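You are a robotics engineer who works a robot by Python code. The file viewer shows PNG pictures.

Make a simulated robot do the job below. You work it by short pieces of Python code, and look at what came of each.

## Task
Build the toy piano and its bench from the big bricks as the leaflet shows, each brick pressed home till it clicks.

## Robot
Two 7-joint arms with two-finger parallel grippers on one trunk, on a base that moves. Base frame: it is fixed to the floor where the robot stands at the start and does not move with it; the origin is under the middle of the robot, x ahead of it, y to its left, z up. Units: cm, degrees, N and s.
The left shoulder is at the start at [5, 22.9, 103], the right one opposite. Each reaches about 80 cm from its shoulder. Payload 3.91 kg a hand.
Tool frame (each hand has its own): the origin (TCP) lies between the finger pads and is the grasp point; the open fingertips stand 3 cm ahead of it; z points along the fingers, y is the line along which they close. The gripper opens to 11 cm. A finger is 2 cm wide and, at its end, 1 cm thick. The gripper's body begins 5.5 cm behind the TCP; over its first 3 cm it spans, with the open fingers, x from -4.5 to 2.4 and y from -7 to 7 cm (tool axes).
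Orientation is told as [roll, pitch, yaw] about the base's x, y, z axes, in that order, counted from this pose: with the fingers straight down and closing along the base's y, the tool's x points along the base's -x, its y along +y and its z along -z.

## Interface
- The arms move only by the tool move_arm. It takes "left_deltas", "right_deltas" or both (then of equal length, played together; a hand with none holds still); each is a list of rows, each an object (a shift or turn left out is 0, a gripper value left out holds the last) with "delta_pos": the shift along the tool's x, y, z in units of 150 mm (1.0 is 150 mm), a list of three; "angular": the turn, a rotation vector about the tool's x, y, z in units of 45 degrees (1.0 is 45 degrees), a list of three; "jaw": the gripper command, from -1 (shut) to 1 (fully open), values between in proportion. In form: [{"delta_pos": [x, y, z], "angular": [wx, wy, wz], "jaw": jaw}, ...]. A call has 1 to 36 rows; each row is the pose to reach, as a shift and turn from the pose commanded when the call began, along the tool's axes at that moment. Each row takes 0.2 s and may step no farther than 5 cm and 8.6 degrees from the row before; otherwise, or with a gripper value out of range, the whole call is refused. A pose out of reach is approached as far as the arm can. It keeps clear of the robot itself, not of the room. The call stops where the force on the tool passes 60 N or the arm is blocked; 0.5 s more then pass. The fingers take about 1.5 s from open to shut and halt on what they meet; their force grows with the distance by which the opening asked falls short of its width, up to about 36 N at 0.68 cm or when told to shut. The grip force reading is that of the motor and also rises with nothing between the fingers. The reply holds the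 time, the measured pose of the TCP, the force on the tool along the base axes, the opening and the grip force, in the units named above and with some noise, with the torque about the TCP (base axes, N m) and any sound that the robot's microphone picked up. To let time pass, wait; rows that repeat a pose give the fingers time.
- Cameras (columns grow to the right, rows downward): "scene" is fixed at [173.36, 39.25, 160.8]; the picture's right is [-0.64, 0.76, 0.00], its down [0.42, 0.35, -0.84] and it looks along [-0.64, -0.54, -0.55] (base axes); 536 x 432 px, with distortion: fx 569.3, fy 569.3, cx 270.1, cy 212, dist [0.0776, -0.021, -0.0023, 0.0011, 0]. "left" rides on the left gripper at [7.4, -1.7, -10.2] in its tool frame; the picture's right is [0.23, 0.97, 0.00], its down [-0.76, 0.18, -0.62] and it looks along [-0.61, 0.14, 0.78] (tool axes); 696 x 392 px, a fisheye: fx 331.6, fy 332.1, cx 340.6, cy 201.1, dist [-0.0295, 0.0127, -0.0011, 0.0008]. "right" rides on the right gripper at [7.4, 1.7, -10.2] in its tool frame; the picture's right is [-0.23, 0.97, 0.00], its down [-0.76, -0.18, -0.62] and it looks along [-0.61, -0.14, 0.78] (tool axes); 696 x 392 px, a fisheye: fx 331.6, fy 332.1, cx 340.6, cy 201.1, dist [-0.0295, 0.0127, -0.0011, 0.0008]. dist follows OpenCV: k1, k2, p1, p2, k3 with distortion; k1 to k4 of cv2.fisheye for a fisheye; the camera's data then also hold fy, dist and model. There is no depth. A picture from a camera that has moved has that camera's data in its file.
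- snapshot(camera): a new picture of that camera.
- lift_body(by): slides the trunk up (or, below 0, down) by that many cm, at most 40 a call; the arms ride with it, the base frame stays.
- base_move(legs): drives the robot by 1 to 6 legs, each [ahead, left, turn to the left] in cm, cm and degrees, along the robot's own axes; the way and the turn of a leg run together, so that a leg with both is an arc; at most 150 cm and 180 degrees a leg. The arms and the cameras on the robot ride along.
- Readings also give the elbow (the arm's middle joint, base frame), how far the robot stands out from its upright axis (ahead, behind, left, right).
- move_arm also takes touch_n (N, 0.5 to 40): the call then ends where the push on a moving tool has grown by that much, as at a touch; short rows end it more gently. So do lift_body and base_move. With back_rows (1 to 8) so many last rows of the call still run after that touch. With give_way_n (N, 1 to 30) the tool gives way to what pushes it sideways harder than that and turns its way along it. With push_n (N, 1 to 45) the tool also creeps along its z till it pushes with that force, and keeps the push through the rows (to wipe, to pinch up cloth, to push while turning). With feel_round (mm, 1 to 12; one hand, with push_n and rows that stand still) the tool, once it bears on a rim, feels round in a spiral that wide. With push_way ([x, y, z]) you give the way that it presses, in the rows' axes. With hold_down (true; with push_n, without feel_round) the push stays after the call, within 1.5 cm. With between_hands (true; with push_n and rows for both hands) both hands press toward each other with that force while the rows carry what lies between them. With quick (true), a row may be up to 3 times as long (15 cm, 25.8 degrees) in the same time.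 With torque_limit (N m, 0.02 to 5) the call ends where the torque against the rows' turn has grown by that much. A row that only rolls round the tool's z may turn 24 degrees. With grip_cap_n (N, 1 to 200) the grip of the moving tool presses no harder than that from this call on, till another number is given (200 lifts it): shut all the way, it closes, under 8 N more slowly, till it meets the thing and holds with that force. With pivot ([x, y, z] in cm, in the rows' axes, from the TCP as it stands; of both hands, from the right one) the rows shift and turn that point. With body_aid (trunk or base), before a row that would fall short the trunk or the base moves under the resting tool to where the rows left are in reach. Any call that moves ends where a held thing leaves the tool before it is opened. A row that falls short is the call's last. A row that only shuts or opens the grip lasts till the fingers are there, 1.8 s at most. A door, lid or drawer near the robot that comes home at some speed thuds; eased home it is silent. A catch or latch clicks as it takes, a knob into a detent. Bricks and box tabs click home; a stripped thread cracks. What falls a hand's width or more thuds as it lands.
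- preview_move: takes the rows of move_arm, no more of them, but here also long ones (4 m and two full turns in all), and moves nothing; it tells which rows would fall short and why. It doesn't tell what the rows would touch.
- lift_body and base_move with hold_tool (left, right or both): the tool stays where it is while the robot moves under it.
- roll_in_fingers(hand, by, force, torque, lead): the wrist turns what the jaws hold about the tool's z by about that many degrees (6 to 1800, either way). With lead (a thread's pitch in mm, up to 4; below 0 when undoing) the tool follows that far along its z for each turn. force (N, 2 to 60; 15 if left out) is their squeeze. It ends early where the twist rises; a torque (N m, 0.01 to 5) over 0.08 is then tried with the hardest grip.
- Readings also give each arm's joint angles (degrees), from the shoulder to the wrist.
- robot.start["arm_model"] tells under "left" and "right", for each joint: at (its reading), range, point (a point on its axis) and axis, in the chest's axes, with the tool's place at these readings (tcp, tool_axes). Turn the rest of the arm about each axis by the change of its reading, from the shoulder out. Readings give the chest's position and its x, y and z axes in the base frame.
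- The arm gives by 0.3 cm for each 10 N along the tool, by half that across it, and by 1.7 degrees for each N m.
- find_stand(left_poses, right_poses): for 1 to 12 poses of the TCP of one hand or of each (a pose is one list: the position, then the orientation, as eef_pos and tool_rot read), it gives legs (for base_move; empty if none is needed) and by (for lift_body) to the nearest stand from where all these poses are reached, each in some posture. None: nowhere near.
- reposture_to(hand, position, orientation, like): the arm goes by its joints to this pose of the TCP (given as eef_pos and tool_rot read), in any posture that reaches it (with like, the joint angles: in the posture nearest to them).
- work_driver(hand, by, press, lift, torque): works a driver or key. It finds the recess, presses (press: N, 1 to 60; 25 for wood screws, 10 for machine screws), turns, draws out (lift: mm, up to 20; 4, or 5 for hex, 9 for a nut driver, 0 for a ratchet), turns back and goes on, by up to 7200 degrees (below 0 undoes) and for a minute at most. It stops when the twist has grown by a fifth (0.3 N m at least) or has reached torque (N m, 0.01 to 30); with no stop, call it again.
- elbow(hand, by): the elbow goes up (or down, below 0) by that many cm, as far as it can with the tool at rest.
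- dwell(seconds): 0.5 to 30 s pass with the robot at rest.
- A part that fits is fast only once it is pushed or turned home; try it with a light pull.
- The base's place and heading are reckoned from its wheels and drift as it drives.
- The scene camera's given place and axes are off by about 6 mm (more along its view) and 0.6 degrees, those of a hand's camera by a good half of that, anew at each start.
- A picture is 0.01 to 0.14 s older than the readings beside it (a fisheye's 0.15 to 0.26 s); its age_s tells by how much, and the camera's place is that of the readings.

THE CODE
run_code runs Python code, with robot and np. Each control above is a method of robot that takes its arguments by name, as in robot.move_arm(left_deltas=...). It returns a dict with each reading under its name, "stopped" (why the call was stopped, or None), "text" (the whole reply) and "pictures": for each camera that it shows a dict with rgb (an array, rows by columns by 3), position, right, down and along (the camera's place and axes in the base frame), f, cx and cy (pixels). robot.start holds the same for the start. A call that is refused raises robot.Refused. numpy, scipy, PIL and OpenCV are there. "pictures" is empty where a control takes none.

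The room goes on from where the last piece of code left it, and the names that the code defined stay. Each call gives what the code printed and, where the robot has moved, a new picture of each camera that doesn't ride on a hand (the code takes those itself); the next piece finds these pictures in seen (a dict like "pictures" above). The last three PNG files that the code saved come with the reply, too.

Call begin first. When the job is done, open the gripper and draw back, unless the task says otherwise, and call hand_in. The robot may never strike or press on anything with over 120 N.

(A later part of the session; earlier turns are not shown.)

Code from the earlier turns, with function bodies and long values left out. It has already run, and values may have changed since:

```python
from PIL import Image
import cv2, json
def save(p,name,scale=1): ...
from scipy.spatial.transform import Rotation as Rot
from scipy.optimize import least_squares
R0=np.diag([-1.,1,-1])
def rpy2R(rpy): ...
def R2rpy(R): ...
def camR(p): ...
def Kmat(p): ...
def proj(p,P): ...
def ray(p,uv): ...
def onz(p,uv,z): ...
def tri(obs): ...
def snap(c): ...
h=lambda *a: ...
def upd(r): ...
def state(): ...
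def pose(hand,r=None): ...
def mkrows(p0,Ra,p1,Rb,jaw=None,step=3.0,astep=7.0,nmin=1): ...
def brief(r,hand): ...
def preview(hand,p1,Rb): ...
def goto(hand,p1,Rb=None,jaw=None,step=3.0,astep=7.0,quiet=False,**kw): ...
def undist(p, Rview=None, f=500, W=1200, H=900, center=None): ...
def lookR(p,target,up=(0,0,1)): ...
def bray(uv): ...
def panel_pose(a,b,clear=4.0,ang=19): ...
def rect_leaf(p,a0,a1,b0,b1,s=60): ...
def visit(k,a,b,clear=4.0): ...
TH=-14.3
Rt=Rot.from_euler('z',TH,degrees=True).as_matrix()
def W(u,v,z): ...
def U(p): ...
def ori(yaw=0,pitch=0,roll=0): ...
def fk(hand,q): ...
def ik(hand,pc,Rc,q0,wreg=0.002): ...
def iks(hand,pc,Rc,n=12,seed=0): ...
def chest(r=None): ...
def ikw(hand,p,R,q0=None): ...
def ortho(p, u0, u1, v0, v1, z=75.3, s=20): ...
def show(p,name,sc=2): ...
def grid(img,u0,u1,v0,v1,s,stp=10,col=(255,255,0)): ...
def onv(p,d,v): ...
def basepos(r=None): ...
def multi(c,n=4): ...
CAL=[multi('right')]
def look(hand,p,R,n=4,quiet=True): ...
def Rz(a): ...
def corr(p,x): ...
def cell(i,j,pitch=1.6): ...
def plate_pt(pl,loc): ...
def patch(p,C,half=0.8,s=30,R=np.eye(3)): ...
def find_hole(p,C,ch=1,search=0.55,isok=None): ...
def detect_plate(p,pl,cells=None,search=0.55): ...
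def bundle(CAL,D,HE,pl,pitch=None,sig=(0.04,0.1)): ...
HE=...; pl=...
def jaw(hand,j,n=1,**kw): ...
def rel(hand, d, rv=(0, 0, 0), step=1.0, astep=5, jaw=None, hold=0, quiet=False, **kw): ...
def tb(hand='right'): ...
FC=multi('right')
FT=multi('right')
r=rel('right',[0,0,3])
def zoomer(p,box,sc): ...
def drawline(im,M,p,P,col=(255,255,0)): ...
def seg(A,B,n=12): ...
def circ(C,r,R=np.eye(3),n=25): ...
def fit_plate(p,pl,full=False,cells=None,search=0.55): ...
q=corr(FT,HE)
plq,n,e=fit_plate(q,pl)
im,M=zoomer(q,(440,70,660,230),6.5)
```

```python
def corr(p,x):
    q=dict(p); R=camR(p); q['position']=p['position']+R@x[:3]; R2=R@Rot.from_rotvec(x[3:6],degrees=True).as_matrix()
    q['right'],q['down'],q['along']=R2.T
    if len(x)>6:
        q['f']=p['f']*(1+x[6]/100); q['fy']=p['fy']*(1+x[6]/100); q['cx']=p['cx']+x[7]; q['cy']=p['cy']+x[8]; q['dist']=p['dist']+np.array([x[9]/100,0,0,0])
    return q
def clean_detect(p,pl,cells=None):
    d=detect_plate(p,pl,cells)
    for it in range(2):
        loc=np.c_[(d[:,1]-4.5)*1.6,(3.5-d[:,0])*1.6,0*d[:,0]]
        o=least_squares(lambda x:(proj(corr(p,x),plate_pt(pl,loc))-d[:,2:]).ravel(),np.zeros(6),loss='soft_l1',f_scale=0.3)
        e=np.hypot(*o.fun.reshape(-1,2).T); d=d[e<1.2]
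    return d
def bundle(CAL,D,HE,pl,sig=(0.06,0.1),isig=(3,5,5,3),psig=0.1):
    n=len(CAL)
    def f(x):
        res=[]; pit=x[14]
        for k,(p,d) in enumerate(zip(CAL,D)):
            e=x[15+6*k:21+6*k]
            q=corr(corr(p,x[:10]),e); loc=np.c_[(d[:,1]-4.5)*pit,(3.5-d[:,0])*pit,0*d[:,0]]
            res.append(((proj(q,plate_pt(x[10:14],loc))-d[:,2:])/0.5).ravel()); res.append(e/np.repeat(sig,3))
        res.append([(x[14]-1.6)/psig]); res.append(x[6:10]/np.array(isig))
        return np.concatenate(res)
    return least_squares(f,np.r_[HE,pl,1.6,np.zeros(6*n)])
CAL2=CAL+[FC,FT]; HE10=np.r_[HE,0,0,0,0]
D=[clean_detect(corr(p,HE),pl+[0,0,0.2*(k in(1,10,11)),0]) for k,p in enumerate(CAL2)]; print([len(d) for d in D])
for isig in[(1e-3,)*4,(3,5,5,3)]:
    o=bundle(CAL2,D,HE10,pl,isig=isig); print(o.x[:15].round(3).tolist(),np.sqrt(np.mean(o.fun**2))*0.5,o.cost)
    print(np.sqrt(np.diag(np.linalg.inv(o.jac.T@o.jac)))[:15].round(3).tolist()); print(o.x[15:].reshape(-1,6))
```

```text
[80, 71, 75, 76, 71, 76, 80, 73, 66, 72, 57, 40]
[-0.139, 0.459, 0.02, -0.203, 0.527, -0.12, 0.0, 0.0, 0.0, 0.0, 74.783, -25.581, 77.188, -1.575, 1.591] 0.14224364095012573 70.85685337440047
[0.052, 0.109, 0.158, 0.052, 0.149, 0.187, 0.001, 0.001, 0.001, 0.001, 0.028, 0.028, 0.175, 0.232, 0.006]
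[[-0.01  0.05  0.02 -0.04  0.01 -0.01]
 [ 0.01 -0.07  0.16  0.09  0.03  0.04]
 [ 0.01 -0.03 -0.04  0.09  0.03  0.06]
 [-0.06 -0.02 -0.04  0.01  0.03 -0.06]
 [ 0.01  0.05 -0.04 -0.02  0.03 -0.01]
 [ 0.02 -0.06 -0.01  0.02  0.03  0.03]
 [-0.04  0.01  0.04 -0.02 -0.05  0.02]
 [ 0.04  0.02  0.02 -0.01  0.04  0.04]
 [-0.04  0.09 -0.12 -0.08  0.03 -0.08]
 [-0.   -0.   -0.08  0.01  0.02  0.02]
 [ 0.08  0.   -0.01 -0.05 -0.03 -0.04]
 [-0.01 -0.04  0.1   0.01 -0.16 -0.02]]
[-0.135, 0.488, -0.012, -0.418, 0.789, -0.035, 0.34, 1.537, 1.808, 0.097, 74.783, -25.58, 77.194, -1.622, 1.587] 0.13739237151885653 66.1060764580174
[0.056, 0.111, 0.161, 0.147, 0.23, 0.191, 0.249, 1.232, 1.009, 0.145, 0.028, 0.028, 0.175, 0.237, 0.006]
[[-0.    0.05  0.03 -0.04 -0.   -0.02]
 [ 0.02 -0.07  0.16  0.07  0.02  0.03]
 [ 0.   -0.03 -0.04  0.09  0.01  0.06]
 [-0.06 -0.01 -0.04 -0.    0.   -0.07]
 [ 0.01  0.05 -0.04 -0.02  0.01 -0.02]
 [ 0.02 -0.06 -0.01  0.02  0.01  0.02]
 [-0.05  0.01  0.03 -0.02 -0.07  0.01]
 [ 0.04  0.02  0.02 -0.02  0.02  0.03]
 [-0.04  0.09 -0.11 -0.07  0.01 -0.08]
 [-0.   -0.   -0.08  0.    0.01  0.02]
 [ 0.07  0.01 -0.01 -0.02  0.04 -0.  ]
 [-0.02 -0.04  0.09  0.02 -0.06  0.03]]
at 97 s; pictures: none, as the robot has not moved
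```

```python
o=bundle(CAL2,D,HE10,pl,sig=(0.075,0.12),isig=(1e-3,)*4,psig=1e-4); print(o.x[:15].round(3).tolist())
HE=o.x[:6].copy(); pl=o.x[10:14].copy()
# nominal camera in tool frame
def nomcam(hand):
    s=1 if hand=='right' else -1
    rt=np.array([-0.2278*s,0.9737,0]); al=np.array([-0.6065,-0.1421*s,0.7823]); dn=np.cross(al,rt)
    M=np.c_[rt,dn,al]; u,_,vt=np.linalg.svd(M); return np.array([7.4,1.7*s,-10.2]),u@vt
def toolcam(p,HE,hand='right'):
    c,R=nomcam(hand); q=dict(p); q['position']=c; q['right'],q['down'],q['along']=R.T; return corr(q,HE)
tc=toolcam(FT,HE); print(tc['position'])
ims=[]
for p,w in[(FT,0),(CAL[0],11)]:
    tc=toolcam(p,HE)
    im,M=zoomer(p,(290,100,390,200) if w==0 else (180,80,500,210),7 if w==0 else 4.5)
    for s in(-1,1):
        y=s*w/2
        drawline(im,M,tc,[[1,y,0],[1,y,3],[1,y+s,3],[1,y+s,0]]); drawline(im,M,tc,[[1,y,3],[-1,y,3],[-1,y,0]],(255,0,255))
    ims.append(im)
Image.fromarray(ims[0]).save('a.png');Image.fromarray(ims[1]).save('b.png')
```

```text
[-0.161, 0.47, -0.088, -0.206, 0.566, -0.153, 0.0, 0.0, 0.0, 0.0, 74.779, -25.567, 77.177, -1.527, 1.6]
[  7.13   1.47 -10.56]
at 97 s; pictures: a.png, b.png
```

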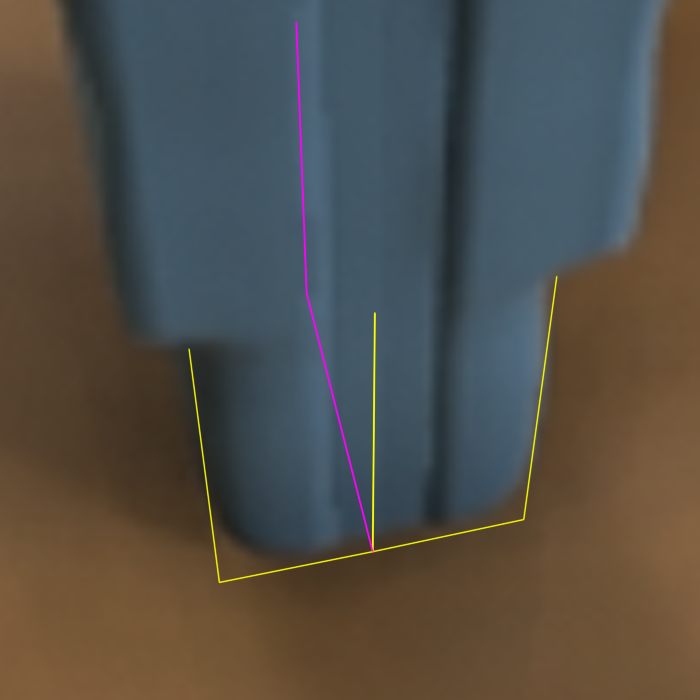

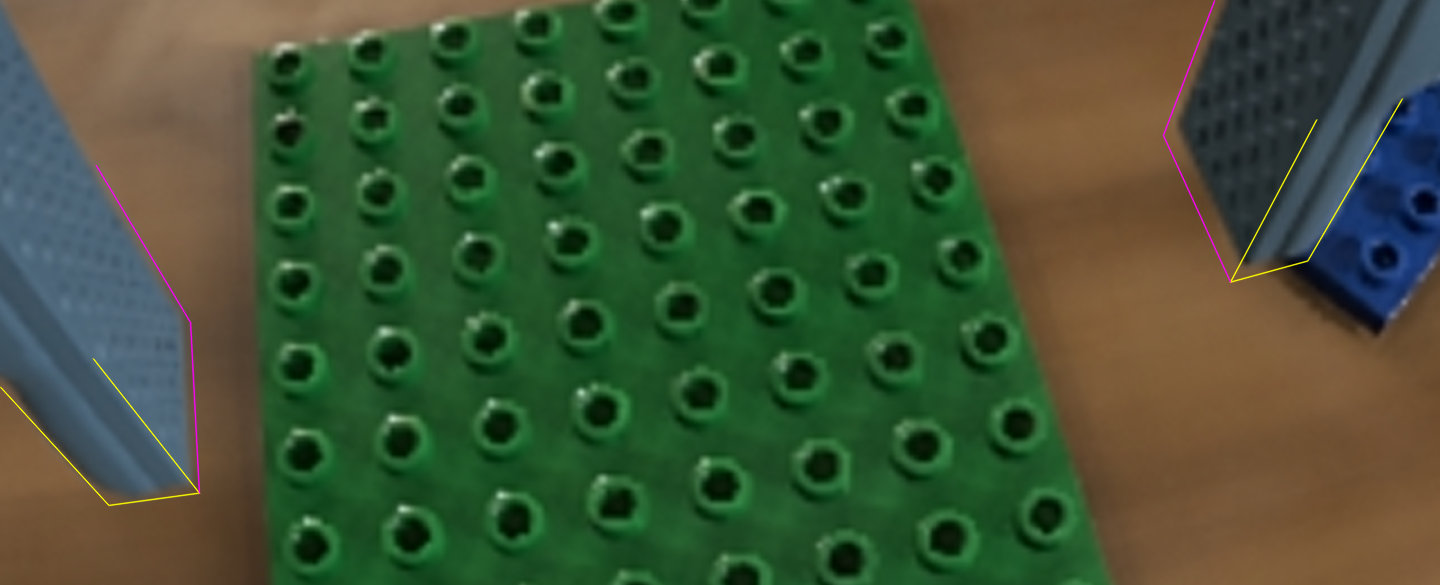

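```python
def unz(xy,box,sc): return np.array([box[2]-xy[0]/sc,box[3]-xy[1]/sc])
bo=(180,80,500,210); bc=(290,100,390,200)
FUV=np.array([unz((190,486),bo,4.5),unz((185,322),bo,4.5),unz((1247,264),bo,4.5),unz((1180,127),bo,4.5),unz((376,538),bc,7)])
FP=np.array([[1,5.5,3],[-1,5.5,3],[1,-5.5,3],[-1,-5.5,3],[1,0,3.]])
print(proj(toolcam(FT,HE),FP)-FUV)
def bundle2(CAL,D,HE,pl,sig=(0.075,0.12)):
    n=len(CAL)
    def f(x):
        res=[]
        for k,(p,d) in enumerate(zip(CAL,D)):
            e=x[11+6*k:17+6*k]
            q=corr(corr(p,x[:6]),e); loc=np.c_[(d[:,1]-4.5)*1.6,(3.5-d[:,0])*1.6,0*d[:,0]]
            res.append(((proj(q,plate_pt(x[6:10],loc))-d[:,2:])/0.5).ravel()); res.append(e/np.repeat(sig,3))
        res.append(((proj(toolcam(FT,x[:6]),FP*[x[10],1,1])-FUV)/0.5).ravel())
        return np.concatenate(res)
    return least_squares(f,np.r_[HE,pl,1.0,np.zeros(6*n)])
o=bundle2(CAL2,D,HE,pl); print(o.x[:11].round(3).tolist(),o.cost,o.fun[-10:]*.5); print(np.sqrt(np.diag(np.linalg.inv(o.jac.T@o.jac)))[:11].round(3).tolist()); print(o.x[11:].reshape(-1,6))
print(toolcam(FT,o.x[:6])['position'])
```

```text
[[-1.99 -1.47]
 [-1.13 -0.  ]
 [ 3.76 -3.92]
 [ 3.79 -1.77]
 [ 0.54 -1.88]]
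[-0.09, 0.32, 0.243, -0.224, 0.488, -0.007, 74.855, -25.583, 76.824, -1.696, 0.942] 77.04717805275337 [-0.47  0.28  0.3   0.34  0.84 -0.62  0.56  0.09 -0.56  0.7 ]
[0.025, 0.019, 0.031, 0.056, 0.092, 0.096, 0.026, 0.026, 0.037, 0.122, 0.012]
[[-0.03  0.04  0.   -0.01 -0.01 -0.02]
 [-0.01 -0.09  0.16  0.11  0.01  0.03]
 [-0.01  0.03 -0.04  0.04  0.02  0.06]
 [-0.12 -0.03 -0.05  0.02  0.   -0.07]
 [ 0.03  0.03 -0.06  0.01  0.03 -0.01]
 [ 0.04 -0.13 -0.07  0.06  0.03  0.03]
 [-0.01  0.01 -0.   -0.   -0.02  0.03]
 [ 0.05 -0.06 -0.07  0.06  0.03  0.04]
 [-0.03  0.02 -0.16 -0.04  0.03 -0.09]
 [-0.07 -0.04 -0.13  0.04 -0.03 -0.01]
 [ 0.01 -0.04 -0.03 -0.03 -0.1  -0.07]
 [-0.09 -0.1   0.1   0.03 -0.2  -0.04]]
[  7.03   1.52 -10.21]
at 97 s; pictures: none, as the robot has not moved
```

```python
HE=o.x[:6].copy(); pl=o.x[6:10].copy()
def pnp_plate(p,pl,cells=None,HEx=None):
    q=corr(p,HE if HEx is None else HEx); d=clean_detect(q,pl,cells); loc=np.c_[(d[:,1]-4.5)*1.6,(3.5-d[:,0])*1.6,0*d[:,0]]
    o=least_squares(lambda x:np.r_[(proj(corr(q,x),plate_pt(pl,loc))-d[:,2:]).ravel()/0.3,x[3:]/0.15],np.zeros(6))
    return corr(q,o.x),len(d),np.sqrt(np.mean(o.fun[:-3]**2))*0.3
def tool_from_cam(q,hand='right'):
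    tc=toolcam(q,HE,hand); R=camR(q)@camR(tc).T; return q['position']-R@tc['position'],R
c=plate_pt(pl,cell(3.5,4))[0]
r=goto('right',[c[0],c[1],82],ori(0),quiet=True); r=rel('right',[0,0,-1.3],quiet=True)
r=rel('right',[0,0,-1.5],step=0.08,touch_n=3)
TS=[]
for k in range(3):
    r=rel('right',[0,0,-0.1],hold=3); upd(robot.dwell(seconds=1)); tb()
    p=multi('right'); q,n,e=pnp_plate(p,pl); P,R=tool_from_cam(q); print(n,round(e,2),U(P),'tip over studs',(P+3*R[:,2])[2]-pl[2]); TS.append((p,state()))
show(p,'a.png')
r=rel('right',[0,0,2])
r=goto('right',W(68,-36,82),ori(0),quiet=True); r=rel('right',[0,0,-2.4],quiet=True)
r=rel('right',[0,0,-1.5],step=0.08,touch_n=3)
for k in range(3):
    r=rel('right',[0,0,-0.1],hold=3,quiet=True); upd(robot.dwell(seconds=1)); tb()
    p=multi('right'); q,n,e=pnp_plate(p,pl); P,R=tool_from_cam(q); print(n,round(e,2),U(P),'tip over studs',(P+3*R[:,2])[2]-pl[2]); TS.append((p,state()))
r=rel('right',[0,0,4])
```

```text
right t 102.2 uvz [ 73.96 -25.4   79.95] rpy -0.2 0.3 -0.1 F [0.5 0.  0.6] T [ 0.   -0.04 -0.02] w 0.01 gf 27.3 stop: stopped in row 10 (right hand): the force on the tool changed by as much as was asked; the commanded pose now lies on the row's line, as far along as the tool got {}
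right t 103.0 uvz [ 73.99 -25.41  79.98] rpy -0.3 0.2 -0.1 F [-0.8 -0.8  2.6] T [-0.01 -0.02 -0.01] w 0.01 gf 27.0 stop: None {}
right t 104.0 uvz [ 73.99 -25.41  79.98] rpy -0.3 0.2 -0.1 F [-0.2 -0.8  2.8] T [0.02 0.01 0.01] w 0.01 gf 27.3 stop: None {}
42 0.13 [ 74.01 -25.4   80.07] tip over studs 0.2469361676352122
right t 104.9 uvz [ 73.98 -25.41  79.98] rpy 0.0 -0.1 -0.1 F [-0.1  0.4  4.7] T [ 0.04 -0.03  0.  ] w 0.01 gf 27.6 stop: None {}
right t 105.9 uvz [ 73.98 -25.41  79.98] rpy 0.0 -0.1 -0.1 F [-0.7  0.8  5.1] T [ 0.01 -0.03  0.02] w 0.01 gf 26.9 stop: None {}
42 0.13 [ 74.01 -25.4   80.07] tip over studs 0.2441180756523238
right t 106.8 uvz [ 73.98 -25.41  79.98] rpy 0.0 -0.1 -0.1 F [-0.8  0.2  6.8] T [0.03 0.02 0.03] w 0.01 gf 27.4 stop: None {}
right t 107.8 uvz [ 73.98 -25.41  79.98] rpy 0.0 -0.1 -0.1 F [0.3 0.3 7.4] T [ 0.    0.03 -0.01] w 0.01 gf 26.9 stop: None {}
42 0.14 [ 74.01 -25.4   80.07] tip over studs 0.24490959387669875
right t 108.6 uvz [ 74.11 -25.43  81.78] rpy -0.1 0.0 -0.1 F [ 0.3 -0.7  0.9] T [-0.    0.04 -0.01] w 0.01 gf 27.0 stop: None {}
right t 113.7 uvz [ 67.88 -36.13  79.  ] rpy -0.2 0.2 0.0 F [-0.1 -0.1 -0.4] T [-0.02 -0.01  0.05] w 0.01 gf 26.5 stop: stopped in row 11 (right hand): the force on the tool changed by as much as was asked; the commanded pose now lies on the row's line, as far along as the tool got {}
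right t 115.5 uvz [ 67.88 -36.13  79.  ] rpy -0.2 0.2 0.0 F [-0.   0.9  2.2] T [-0.   -0.03  0.01] w 0.01 gf 27.2 stop: None {}
37 0.1 [ 67.95 -36.05  79.01] tip over studs -0.8117680450983187
right t 117.4 uvz [ 67.88 -36.12  79.  ] rpy -0.3 0.0 -0.1 F [-0.4 -3.7  5.7] T [0.   0.   0.02] w 0.01 gf 27.2 stop: None {}
37 0.1 [ 67.94 -36.04  79.01] tip over studs -0.8092946988911649
right t 119.3 uvz [ 67.88 -36.12  79.  ] rpy -0.4 0.0 -0.1 F [ 0.8 -2.9  7.1] T [-0.05  0.03 -0.02] w 0.01 gf 26.9 stop: None {}
37 0.1 [ 67.94 -36.04  79.02] tip over studs -0.8077310707057705
right t 120.5 uvz [ 67.78 -36.16  82.68] rpy -0.3 0.1 -0.1 F [-0.1 -0.   0.8] T [ 0.01 -0.01  0.02] w 0.01 gf 26.6 stop: None {}
at 120 s; pictures: scene, a.png
```

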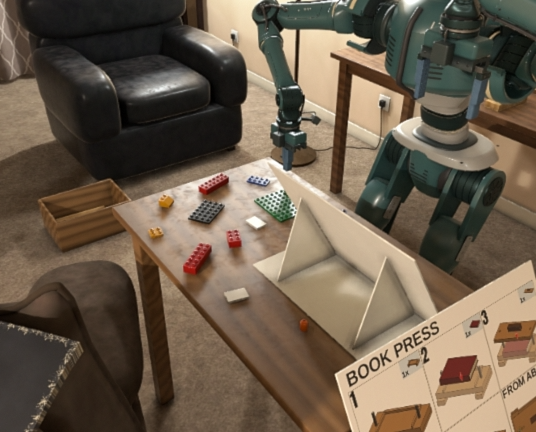

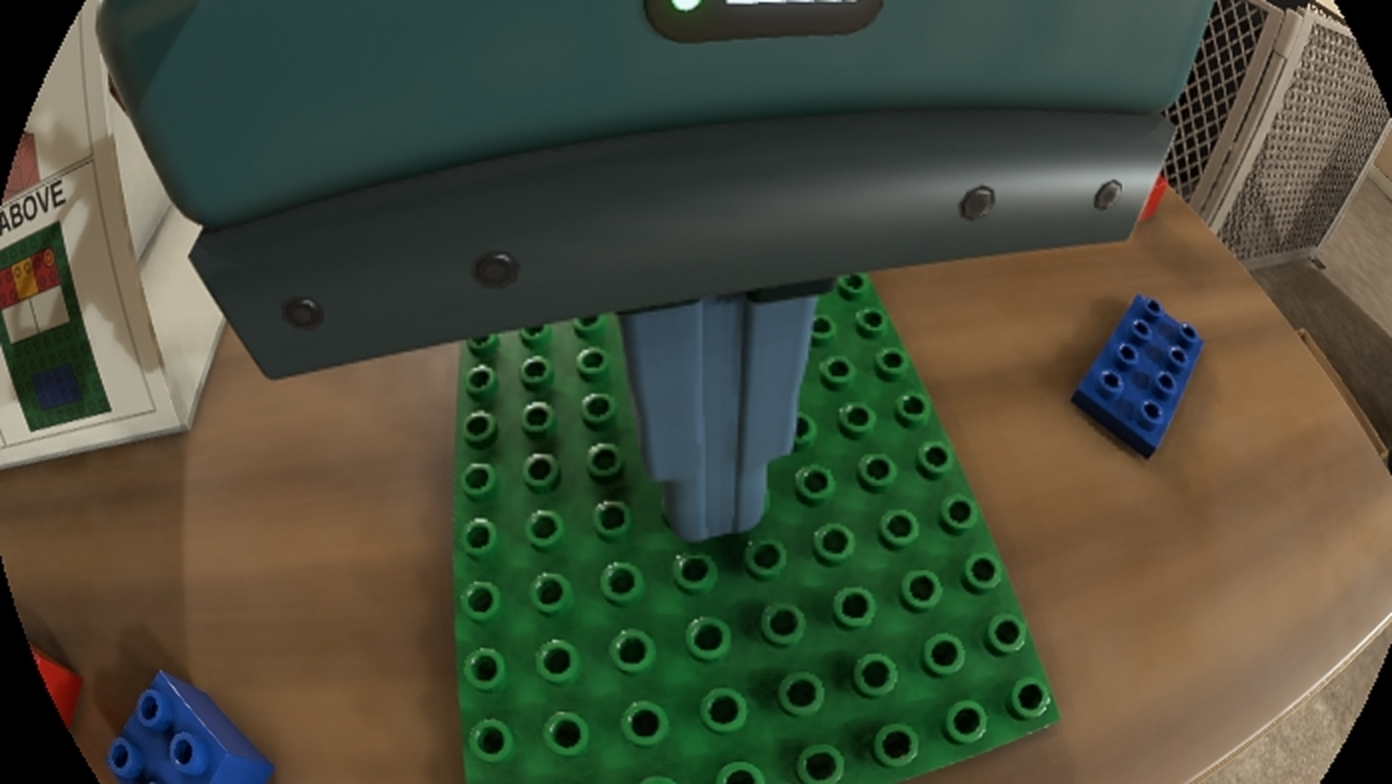

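```python
CAL3=CAL2+[TS[0][0],TS[3][0]]; D3=D+[clean_detect(corr(p,HE),pl) for p in CAL3[-2:]]
def bundle3(CAL,D,HE,pl,sig=(0.075,0.12)):
    n=len(CAL)
    def f(x):
        res=[]
        for k,(p,d) in enumerate(zip(CAL,D)):
            e=x[13+6*k:19+6*k]
            q=corr(corr(p,x[:6]),e); loc=np.c_[(d[:,1]-4.5)*1.6,(3.5-d[:,0])*1.6,0*d[:,0]]
            res.append(((proj(q,plate_pt(x[6:10],loc))-d[:,2:])/0.5).ravel()); res.append(e/np.repeat(sig,3))
            if k==n-2:
                tc=toolcam(q,x[:6]); R=camR(q)@camR(tc).T; P=q['position']-R@tc['position']; res.append([((P+3*R[:,2])[2]-x[8])/0.02])
        res.append(((proj(toolcam(FT,x[:6]),FP*[x[10],x[11],1]+[0,0,x[12]])-FUV)/0.5).ravel())
        return np.concatenate(res)
    return least_squares(f,np.r_[HE,pl,1.0,1.0,0,np.zeros(6*n)])
o=bundle3(CAL3,D3,HE,pl); print(o.x[:13].round(3).tolist(),o.cost,o.fun[-10:]*.5); print(np.sqrt(np.diag(np.linalg.inv(o.jac.T@o.jac)))[:13].round(3).tolist()); print(o.x[13:].reshape(-1,6).std(0))
HE=o.x[:6].copy(); pl=o.x[6:10].copy(); print(toolcam(FT,HE)['position'])
ZT=pl[2]-1.06; print('table',ZT)
```

```text
[-0.081, 0.387, -0.019, -0.211, 0.45, -0.003, 74.812, -25.522, 77.078, -1.709, 0.956, 1.021, -0.017] 78.93910403703336 [-0.02  0.04  0.74  0.01  0.45 -0.63  0.16 -0.03 -0.58  0.55]
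[0.024, 0.031, 0.026, 0.051, 0.087, 0.093, 0.028, 0.027, 0.031, 0.118, 0.013, 0.005, 0.065]
[0.04 0.06 0.08 0.04 0.07 0.05]
[  7.13   1.55 -10.46]
table 76.01798419482941
at 120 s; pictures: none, as the robot has not moved
```

```python
SH=0.44
def mk(na,nb,H,studs=True,ch=0,kind='box'):
    st=[((i-(na-1)/2)*1.6,(j-(nb-1)/2)*1.6) for i in range(na) for j in range(nb)] if studs is True else (studs or [])
    return dict(na=na,nb=nb,H=H,studs=np.array(st).reshape(-1,2),ch=ch,kind=kind)
MOD=dict(yel=mk(2,2,0.64),r23=mk(3,2,1.92),blk=mk(4,6,0.64,ch=None),r26=mk(2,6,1.92),tile=mk(2,3,0.64,None,None),
  slope=mk(2,2,1.92,[(0.8,-0.8),(0.8,0.8)],0,'slope'),rnd=mk(1,1,1.92,True,0,'round'),b22=mk(2,2,1.92,ch=2),b24=mk(2,4,0.64,ch=2))
def medges(m):
    a=m['na']*0.8-0.01;b=m['nb']*0.8-0.01;H=m['H'];E=[]
    if m['kind']=='box': prof=[(-a,0),(a,0),(a,H),(-a,H)]
    elif m['kind']=='slope': prof=[(-a,0),(a,0),(a,H),(0,H),(-a,m.get('lip',0.4))]
    else:
        r=m.get('r',0.78); t=np.linspace(0,2*np.pi,25)
        for i in range(24):
            tm=(t[i]+t[i+1])/2; n=np.array([np.cos(tm),np.sin(tm),0]); t2=tm+t[1]; n2=np.array([np.cos(t2),np.sin(t2),0])
            A=np.array([r*np.cos(t[i]),r*np.sin(t[i]),0]);B=np.array([r*np.cos(t[i+1]),r*np.sin(t[i+1]),0]);h=np.array([0,0,H])
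            E+=[(A,B,n,np.array([0,0,-1.]),'b'),(A+h,B+h,n,np.array([0,0,1.]),'t'),(B,B+h,n,n2,'s')]
        return E
    n=len(prof); N=[]
    for i in range(n):
        d=np.subtract(prof[(i+1)%n],prof[i]); nn=np.array([d[1],0,-d[0]]); N.append(nn/np.linalg.norm(nn))
    for i in range(n):
        p0=prof[i];p1=prof[(i+1)%n]
        for s in(-1,1): E.append((np.array([p0[0],s*b,p0[1]]),np.array([p1[0],s*b,p1[1]]),N[i],np.array([0,s,0.]),'b' if i==0 else 't'))
        E.append((np.array([p0[0],-b,p0[1]]),np.array([p0[0],b,p0[1]]),N[i],N[i-1],'b' if p0[1]==0 else 't'))
    return E
def hit_box(o,P,lo,hi):
    d=P-o; d=np.where(np.abs(d)<1e-9,1e-9,d); t0=(lo-o)/d; t1=(hi-o)/d
    tn=np.minimum(t0,t1).max(1); tf=np.maximum(t0,t1).min(1); return (tn<tf)&(tn<0.995)&(tf>0)
def hand_occl(q,P,w,mg=0.15):
    T,R=tool_from_cam(q); Pl=(P-T)@R; o=(q['position']-T)@R; occ=np.zeros(len(P),bool); y=w/2
    for s in(-1,1):
        for z0,z1,th in[(-0.3,3+mg,1.1),(-6,0.1+mg,1.5)]:
            ys=sorted([s*(y+0.02),s*(y+th+mg)]); occ|=hit_box(o,Pl,np.array([-1-mg,ys[0],z0]),np.array([1+mg,ys[1],z1]))
    occ|=hit_box(o,Pl,np.array([-4.5,-7.3,-9]),np.array([2.55,7.3,-5.35]))
    uv=proj(q,P); occ|=(uv[:,0]<4)|(uv[:,0]>691)|(uv[:,1]<4)|(uv[:,1]>387)
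    return occ
def stud_occl(m,ol,Pl,mg=0.12):
    occ=np.zeros(len(Pl),bool)
    if len(m['studs'])==0: return occ
    for z in np.linspace(m['H']+0.02,m['H']+SH+0.05,5):
        t=(z-Pl[:,2])/(ol[2]-Pl[:,2]); X=Pl+(ol-Pl)*t[:,None]
        occ|=(np.linalg.norm(X[:,None,:2]-m['studs'][None],axis=2)<0.47+mg).any(1)&(t>0)
    return occ
def edge_samples(m,q,C,R,w,sil_only=False,sp=0.2):
    ol=(q['position']-C)@R; pts=[];tan=[];ty=[]
    for A,B,n1,n2,k in medges(m):
        v=ol-(A+B)/2; f1=v@n1>0; f2=v@n2>0
        if not(f1 or f2): continue
        sil=f1!=f2
        if (sil_only or k=='s') and not sil: continue
        L=np.linalg.norm(B-A); d=(B-A)/L
        ss=np.arange(0.2,L-0.19,sp) if L>0.45 else [L/2]
        for s in ss: pts.append(A+d*s); tan.append(d); ty.append((k=='b')*1+(not sil)*2)
    pts=np.array(pts);tan=np.array(tan);ty=np.array(ty)
    ok=~stud_occl(m,ol,pts)&~hand_occl(q,pts@R.T+C,w)
    return pts[ok],tan[ok],ty[ok]
def feat(q):
    if '_f' not in q:
        lab=cv2.cvtColor(q['rgb'].astype(np.float32)/255,cv2.COLOR_RGB2Lab); q['_f']=lab*np.array([0.7,1,1],np.float32)
    return q['_f']
def search_edges(q,P,Tn,rng):
    uv=proj(q,P); t=proj(q,P+Tn*0.05)-uv; t/=np.linalg.norm(t,axis=1)[:,None]; n=np.c_[-t[:,1],t[:,0]]
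    s=np.arange(-rng-1,rng+1.01,0.25); F=feat(q); prof=0
    for k in(-1,0,1):
        xy=(uv[:,None]+n[:,None]*s[None,:,None]+t[:,None]*k).astype(np.float32)
        prof=prof+cv2.remap(F,xy[...,0],xy[...,1],cv2.INTER_CUBIC)/3
    g=np.linalg.norm(prof[:,8:]-prof[:,:-8],axis=2); ss=s[4:-4]
    gw=g*np.exp(-0.5*(ss/(rng*1.2))**2); k=gw.argmax(1); off=np.zeros(len(P)); st=np.zeros(len(P))
    for i,kk in enumerate(k):
        while 0<kk<len(ss)-1 and max(g[i,kk-1],g[i,kk+1])>g[i,kk]: kk+= 1 if g[i,kk+1]>g[i,kk-1] else -1
        if 0<kk<len(ss)-1:
            a,b,c=g[i,kk-1:kk+2]; off[i]=ss[kk]+0.25*0.5*(a-c)/(a-2*b+c-1e-9); st[i]=b
    return uv+n*off[:,None],n,st
def holes(m,q,C,R,w,search=0.3):
    L=[];UV=[]
    if m['ch'] is None: return np.zeros((0,3)),np.zeros((0,2))
    for s in m['studs']:
        l=np.array([s[0],s[1],m['H']+SH]); X=C+R@l
        if hand_occl(q,circ(X,0.42,n=9),w,0.05).any(): continue
        Y=find_hole(q,X,m['ch'],search)
        if Y is not None: L.append(l);UV.append(proj(q,Y)[0])
    return np.array(L).reshape(-1,3),np.array(UV).reshape(-1,2)
def fit_piece(m,views,C,R,sig=(1,1,0.03,0.1,0.1,20),rngs=(6,4,2.5,2,1.5),use_holes=True,wb=0.4,verbose=True):
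    # views: list of (camera, gripper width); prior sigmas in the piece's own axes
    C0=np.array(C,float);R0_=R.copy();x=np.zeros(6)
    def P(x): return C0+R0_@x[:3],R0_@Rot.from_rotvec(x[3:],degrees=True).as_matrix()
    for rng in rngs:
        C,R=P(x); obs=[]
        for q,w in views:
            pts,tan,ty=edge_samples(m,q,C,R,w,sil_only=rng>3)
            if len(pts)==0: continue
            uv,n,st=search_edges(q,pts@R.T+C,tan@R.T,rng)
            wt=np.clip((st-2)/10,0,1)*np.where(ty==1,wb,1)*np.where(ty==2,0.6,1)
            L,UV=holes(m,q,C,R,w) if (use_holes and rng<=2.5) else (np.zeros((0,3)),np.zeros((0,2)))
            obs.append((q,pts,uv,n,wt,L,UV))
        def f(x):
            C,R=P(x); res=[]
            for q,pts,uv,n,wt,L,UV in obs:
                e=((proj(q,pts@R.T+C)-uv)*n).sum(1)/0.7; res.append(np.sign(e)*np.sqrt(np.log1p(e**2))*wt)
                if len(L): e=(proj(q,L@R.T+C)-UV).ravel()/0.5; res.append(np.sign(e)*np.sqrt(np.log1p(e**2))*2.5)
            res.append(x/np.array(sig)); return np.concatenate(res)
        x=least_squares(f,x).x
    C,R=P(x)
    if verbose:
        for q,pts,uv,n,wt,L,UV in obs:
            e=((proj(q,pts@R.T+C)-uv)*n).sum(1); print('  edges',len(e),'med %.2f'%np.median(np.abs(e[wt>0.2])) if (wt>0.2).any() else '', 'holes',len(L),'%.2f'%(np.sqrt(np.mean((proj(q,L@R.T+C)-UV)**2)) if len(L) else 0))
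    return C,R
def overlay(m,q,C,R,size=520,margin=1.0,extra=(),plain=False):
    a=m['na']*0.8+margin;b=m['nb']*0.8+margin
    uv=proj(q,np.array([[i*a,j*b,k] for i in(-1,1) for j in(-1,1) for k in(-0.5,m['H']+0.5)])@R.T+C)
    c=(uv.min(0)+uv.max(0))/2; h=(uv.max(0)-uv.min(0)).max()/2
    im,M=zoomer(q,(c[0]-h,c[1]-h,c[0]+h,c[1]+h),size/(2*h)); im=np.ascontiguousarray(cv2.resize(im,(size,size)))
    if plain: return im
    for m,C,R,col in [(m,C,R,(0,255,255))]+list(extra):
        ol=(q['position']-C)@R
        for A,B,n1,n2,k in medges(m):
            v=ol-(A+B)/2; f1=v@n1>0; f2=v@n2>0
            if (f1 or f2) and (k!='s' or f1!=f2): drawline(im,M,q,seg(C+R@A,C+R@B,6),col)
        for s in m['studs']: drawline(im,M,q,circ(C+R@[s[0],s[1],m['H']+SH],0.3,R),col)
    return im
def yawof(R): return np.degrees(np.arctan2(*(Rt.T@R[:,0])[1::-1]))
def ontable(u,v,yaw): return W(u,v,ZT),Rt@Rz(yaw)
r=goto('right',W(70,-30,88),ori(0),jaw=1,quiet=True); jaw('right',1); upd(robot.dwell(seconds=0.6))
p=multi('right'); q,n,e=pnp_plate(p,pl)
grid(ortho(q,62,92,-50,-10,ZT+0.8,30),62,92,-50,-10,30,5).save('a.png')
```

```text
at 123 s; pictures: scene, a.png
```

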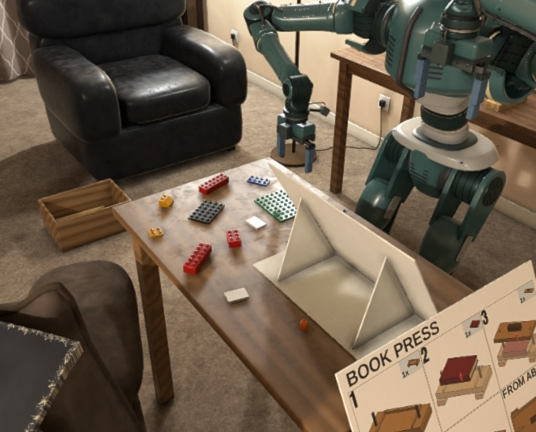

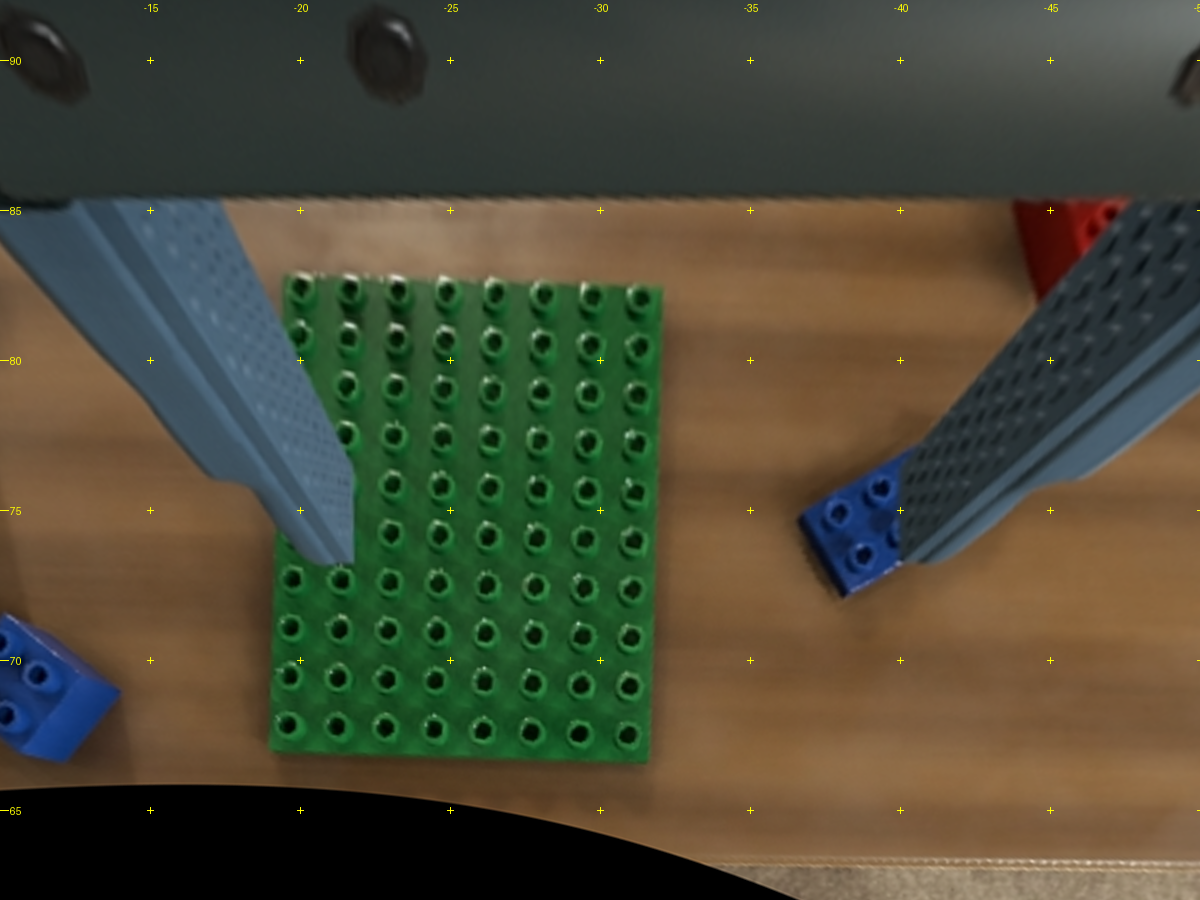

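```python
ims=[]
def qcam(p):
    try:
        q,n,e=pnp_plate(p,pl)
        if n>=12: return q
    except Exception as ex: pass
    return corr(p,HE)
PP={}
for nm,m,(u,v,yw),hp in [('b24',MOD['b24'],(74.9,-40.2,30),(72,-38,84)),('b22',MOD['b22'],(68.9,-11,-38),(68,-14,86)),('t1',MOD['tile'],(88.2,-22.6,2),(82,-24,85))]:
    p=look('right',W(*hp),ori(0)); q=qcam(p)
    C,R=fit_piece(m,[(q,11)],*ontable(u,v,yw)); print(nm,U(C),yawof(R)); PP[nm]=(C,R)
    C2,R2=fit_piece(m,[(q,11)],C,R,use_holes=False,rngs=(2,1.5)); print('   no holes',U(C2),yawof(R2))
    ims.append(np.vstack([overlay(m,q,C,R,plain=True),overlay(m,q,C,R)]))
Image.fromarray(np.hstack(ims)).save('a.png')
```

```text
edges 123 med 0.28 holes 8 0.11
b24 [ 75.28 -40.33  76.02] 30.331825617732598
  edges 123 med 0.21 holes 0 0.00
   no holes [ 75.29 -40.33  76.02] 30.366822862389824
  edges 108 med 0.18 holes 4 0.11
b22 [ 68.91 -11.38  76.01] -39.12645946086671
  edges 108 med 0.20 holes 0 0.00
   no holes [ 68.93 -11.36  76.  ] -39.45463303400005
  edges 98 med 0.09 holes 0 0.00
t1 [ 88.6  -22.75  76.02] 4.324787712627933
  edges 98 med 0.09 holes 0 0.00
   no holes [ 88.6  -22.75  76.02] 4.324768816248888
at 129 s; pictures: scene, a.png
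```

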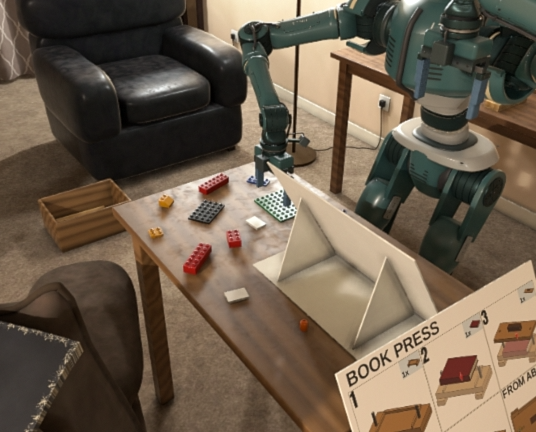

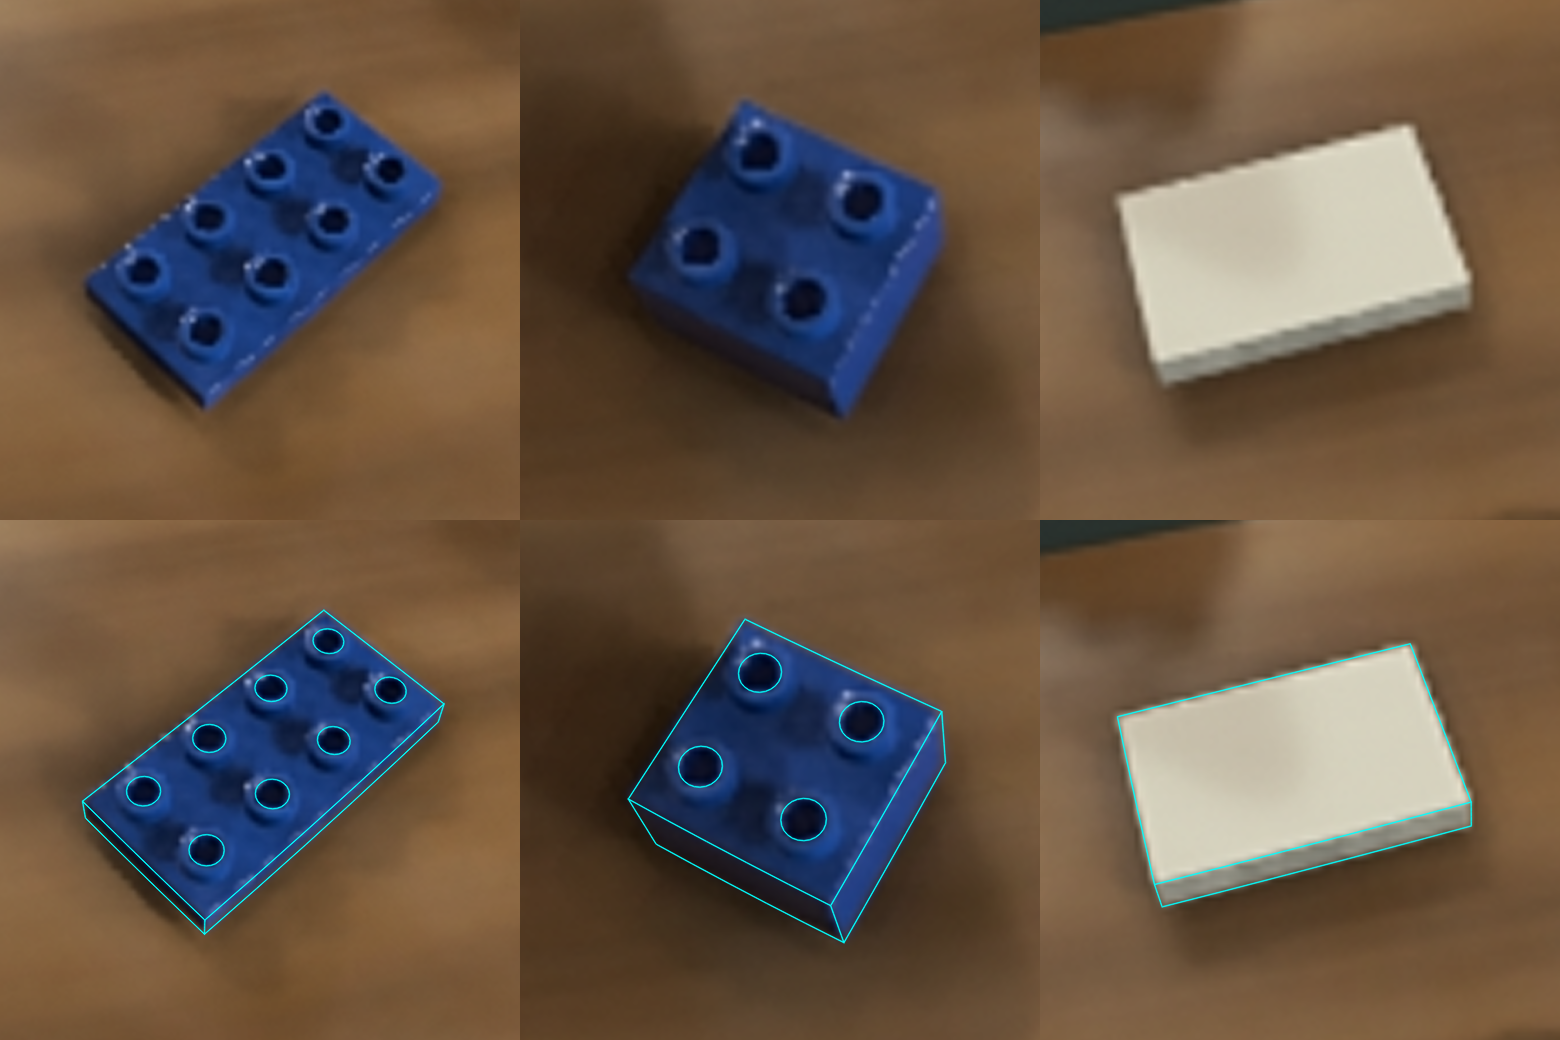

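```python
def jw(w): return float(np.clip(w/11*2-1,-1,1))
def width(hand='right'): return state()[hand+'_gripper_width']
def see(n=3,dw=0.5,plate=True):
    upd(robot.dwell(seconds=dw)); p=multi('right',n)
    return qcam(p) if plate else corr(p,HE)
def servo(q,P,R,step=1.0,astep=6,jaw=None,hold=0,quiet=True,**kw):
    Pt,Rt_=tool_from_cam(q); rows=mkrows(Pt,Rt_,P,R,jaw,step,astep); rows+=[dict(rows[-1]) for i in range(hold)]
    r=upd(robot.move_arm(right_deltas=rows,**kw))
    if not quiet or r['stopped']: tb()
    return r
def safe_goto(P,R,jaw=None,step=3.0,hand='right',astep=7.0):
    p0,Ra=pose(hand); rows=mkrows(p0,Ra,P,R,None,step,astep); t=robot.preview_move(**{hand+'_deltas':rows})['text']
    if not t.startswith('every'): raise RuntimeError(t)
    r=goto(hand,P,R,jaw=jaw,step=step,astep=astep,quiet=True)
    if r['stopped']: tb(hand); raise RuntimeError(r['stopped'])
    return r
def travel(P,R,zs=88,jaw=None):
    p0,Ra=pose('right')
    if p0[2]<zs-0.5: safe_goto([p0[0],p0[1],zs],Ra,step=2)
    safe_goto([P[0],P[1],max(zs,P[2])],R,jaw=jaw)
    if P[2]<zs: safe_goto(P,R,step=2)
def pics(m,q,C,R,name='a.png',extra=(),margin=1.5,size=620):
    Image.fromarray(np.hstack([overlay(m,q,C,R,size,margin,plain=True),overlay(m,q,C,R,size,margin,extra)])).save(name)
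travel(W(68,-3,85),ori(-15)); q=see()
C,R=fit_piece(MOD['r23'],[(q,11)],*ontable(70.3,-2.4,-105)); print(U(C),yawof(R)); pics(MOD['r23'],q,C,R); show(q,'b.png')
```

```text
edges 99 med 0.16 holes 6 0.11
[70.65 -2.82 76.01] -108.45360972927332
at 134 s; pictures: scene, a.png, b.png
```

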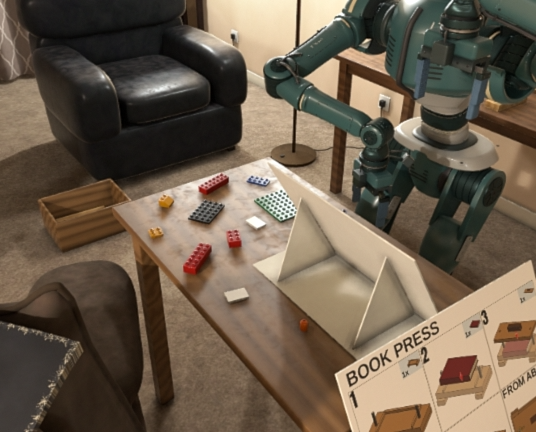

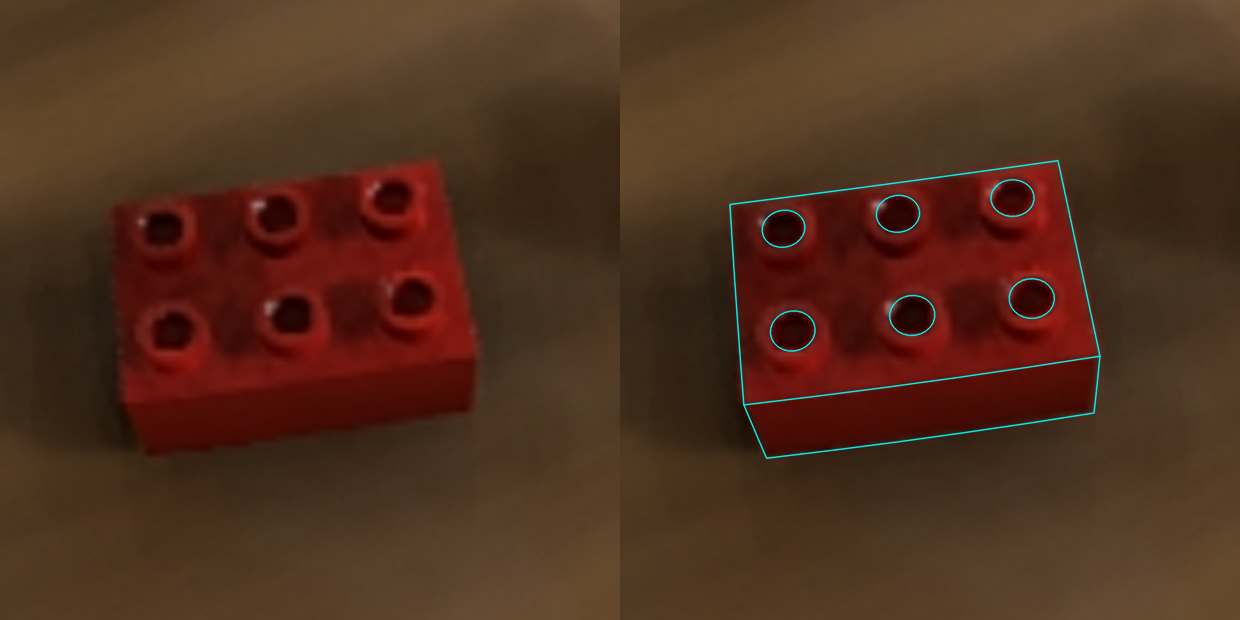

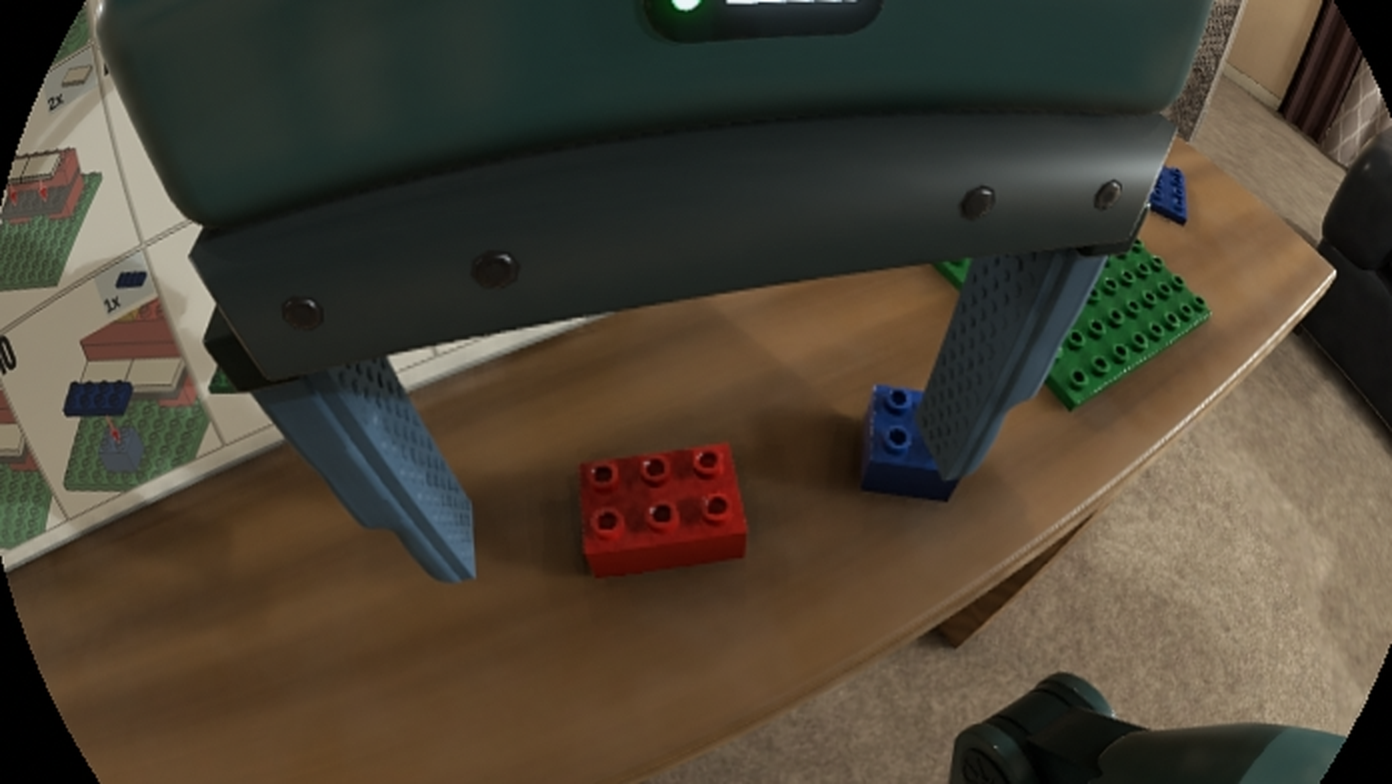

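```python
def grasp_pose(C,R,k,tip,off=(0,0)):
    return C+R@np.array([off[0],off[1],tip+3.0]),R@Rz(k)@R0
def in_tool(q,C,R):
    T,Rt_=tool_from_cam(q); return Rt_.T@(C-T),Rt_.T@R
def from_tool(q,c,r):
    T,Rt_=tool_from_cam(q); return T+Rt_@c,Rt_@r
def fit_held(m,c,r,q=None,sig=(0.3,0.3,0.15,2,2,3),**kw):
    q=q or see(); C,R=from_tool(q,c,r); C,R=fit_piece(m,[(q,width()+0.15)],C,R,sig=sig,rngs=(4,2.5,2,1.5),**kw); c2,r2=in_tool(q,C,R)
    print('  in hand: pos',c2,'turn',Rot.from_matrix(r2@r.T).as_rotvec(degrees=True)); return q,C,R,c2,r2
def pick(m,q,C,R,k,tip,wopen,off=(0,0),lift=3.0,hov=None):
    P,Rh=grasp_pose(C,R,k,tip,off)
    hov=hov if hov is not None else m['H']+SH+0.6-tip
    servo(q,P+[0,0,hov],Rh,jaw=jw(wopen),hold=2); q=see(dw=0.8)
    C,R=fit_piece(m,[(q,width()+0.2)],C,R,sig=(0.5,0.5,0.08,0.15,0.15,5),rngs=(4,2.5,2,1.5))
    P,Rh=grasp_pose(C,R,k,tip,off); T,Rt_=tool_from_cam(q); print('  at hover, off by',U(P-T),Rot.from_matrix(Rh@Rt_.T).as_rotvec(degrees=True))
    r=servo(q,P,Rh,step=0.5,touch_n=6)
    if r['stopped']: raise RuntimeError('touched')
    q=see(); C,R=fit_piece(m,[(q,width()+0.2)],C,R,sig=(0.3,0.3,0.1,0.15,0.15,3),rngs=(2.5,2,1.5))
    P,Rh=grasp_pose(C,R,k,tip,off); T,Rt_=tool_from_cam(q); print('  at grip, off by',U(P-T),Rot.from_matrix(Rh@Rt_.T).as_rotvec(degrees=True))
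    if np.linalg.norm(P-T)>0.1: servo(q,P,Rh,step=0.3,hold=1)
    jaw('right',-1); tb()
    c=Rh.T@(C-P); r_=Rh.T@R
    rel('right',[0,0,lift],step=0.75,quiet=True)
    return fit_held(m,c,r_)
m=MOD['r23']
q,C,R,hc,hr=pick(m,q,C,R,90,0.5,6.8); tb(); pics(m,q,C,R)
```

```text
edges 100 med 0.23 holes 6 0.28
  at hover, off by [-0.12 -0.03 -2.59] [ 0.15 -0.   -0.08]
  edges 97 med 0.25 holes 6 0.21
  at grip, off by [ 0.04 -0.08  0.1 ] [-0.23 -0.42  0.12]
right t 140.3 uvz [70.55 -2.98 79.49] rpy 0.1 -0.1 -18.4 F [ 0.2  0.1 -0.2] T [-0.02 -0.    0.01] w 4.65 gf 35.8 stop: None {}
  edges 97 med 0.29 holes 6 0.70
  in hand: pos [-0.02  0.    3.55] turn [-0.08  0.13 -0.15]
right t 142.0 uvz [70.59 -2.8  82.53] rpy 0.1 -0.1 -18.4 F [-1.1  0.2  0.2] T [0.01 0.02 0.  ] w 4.65 gf 36.2 stop: None {}
at 142 s; pictures: scene, a.png
```

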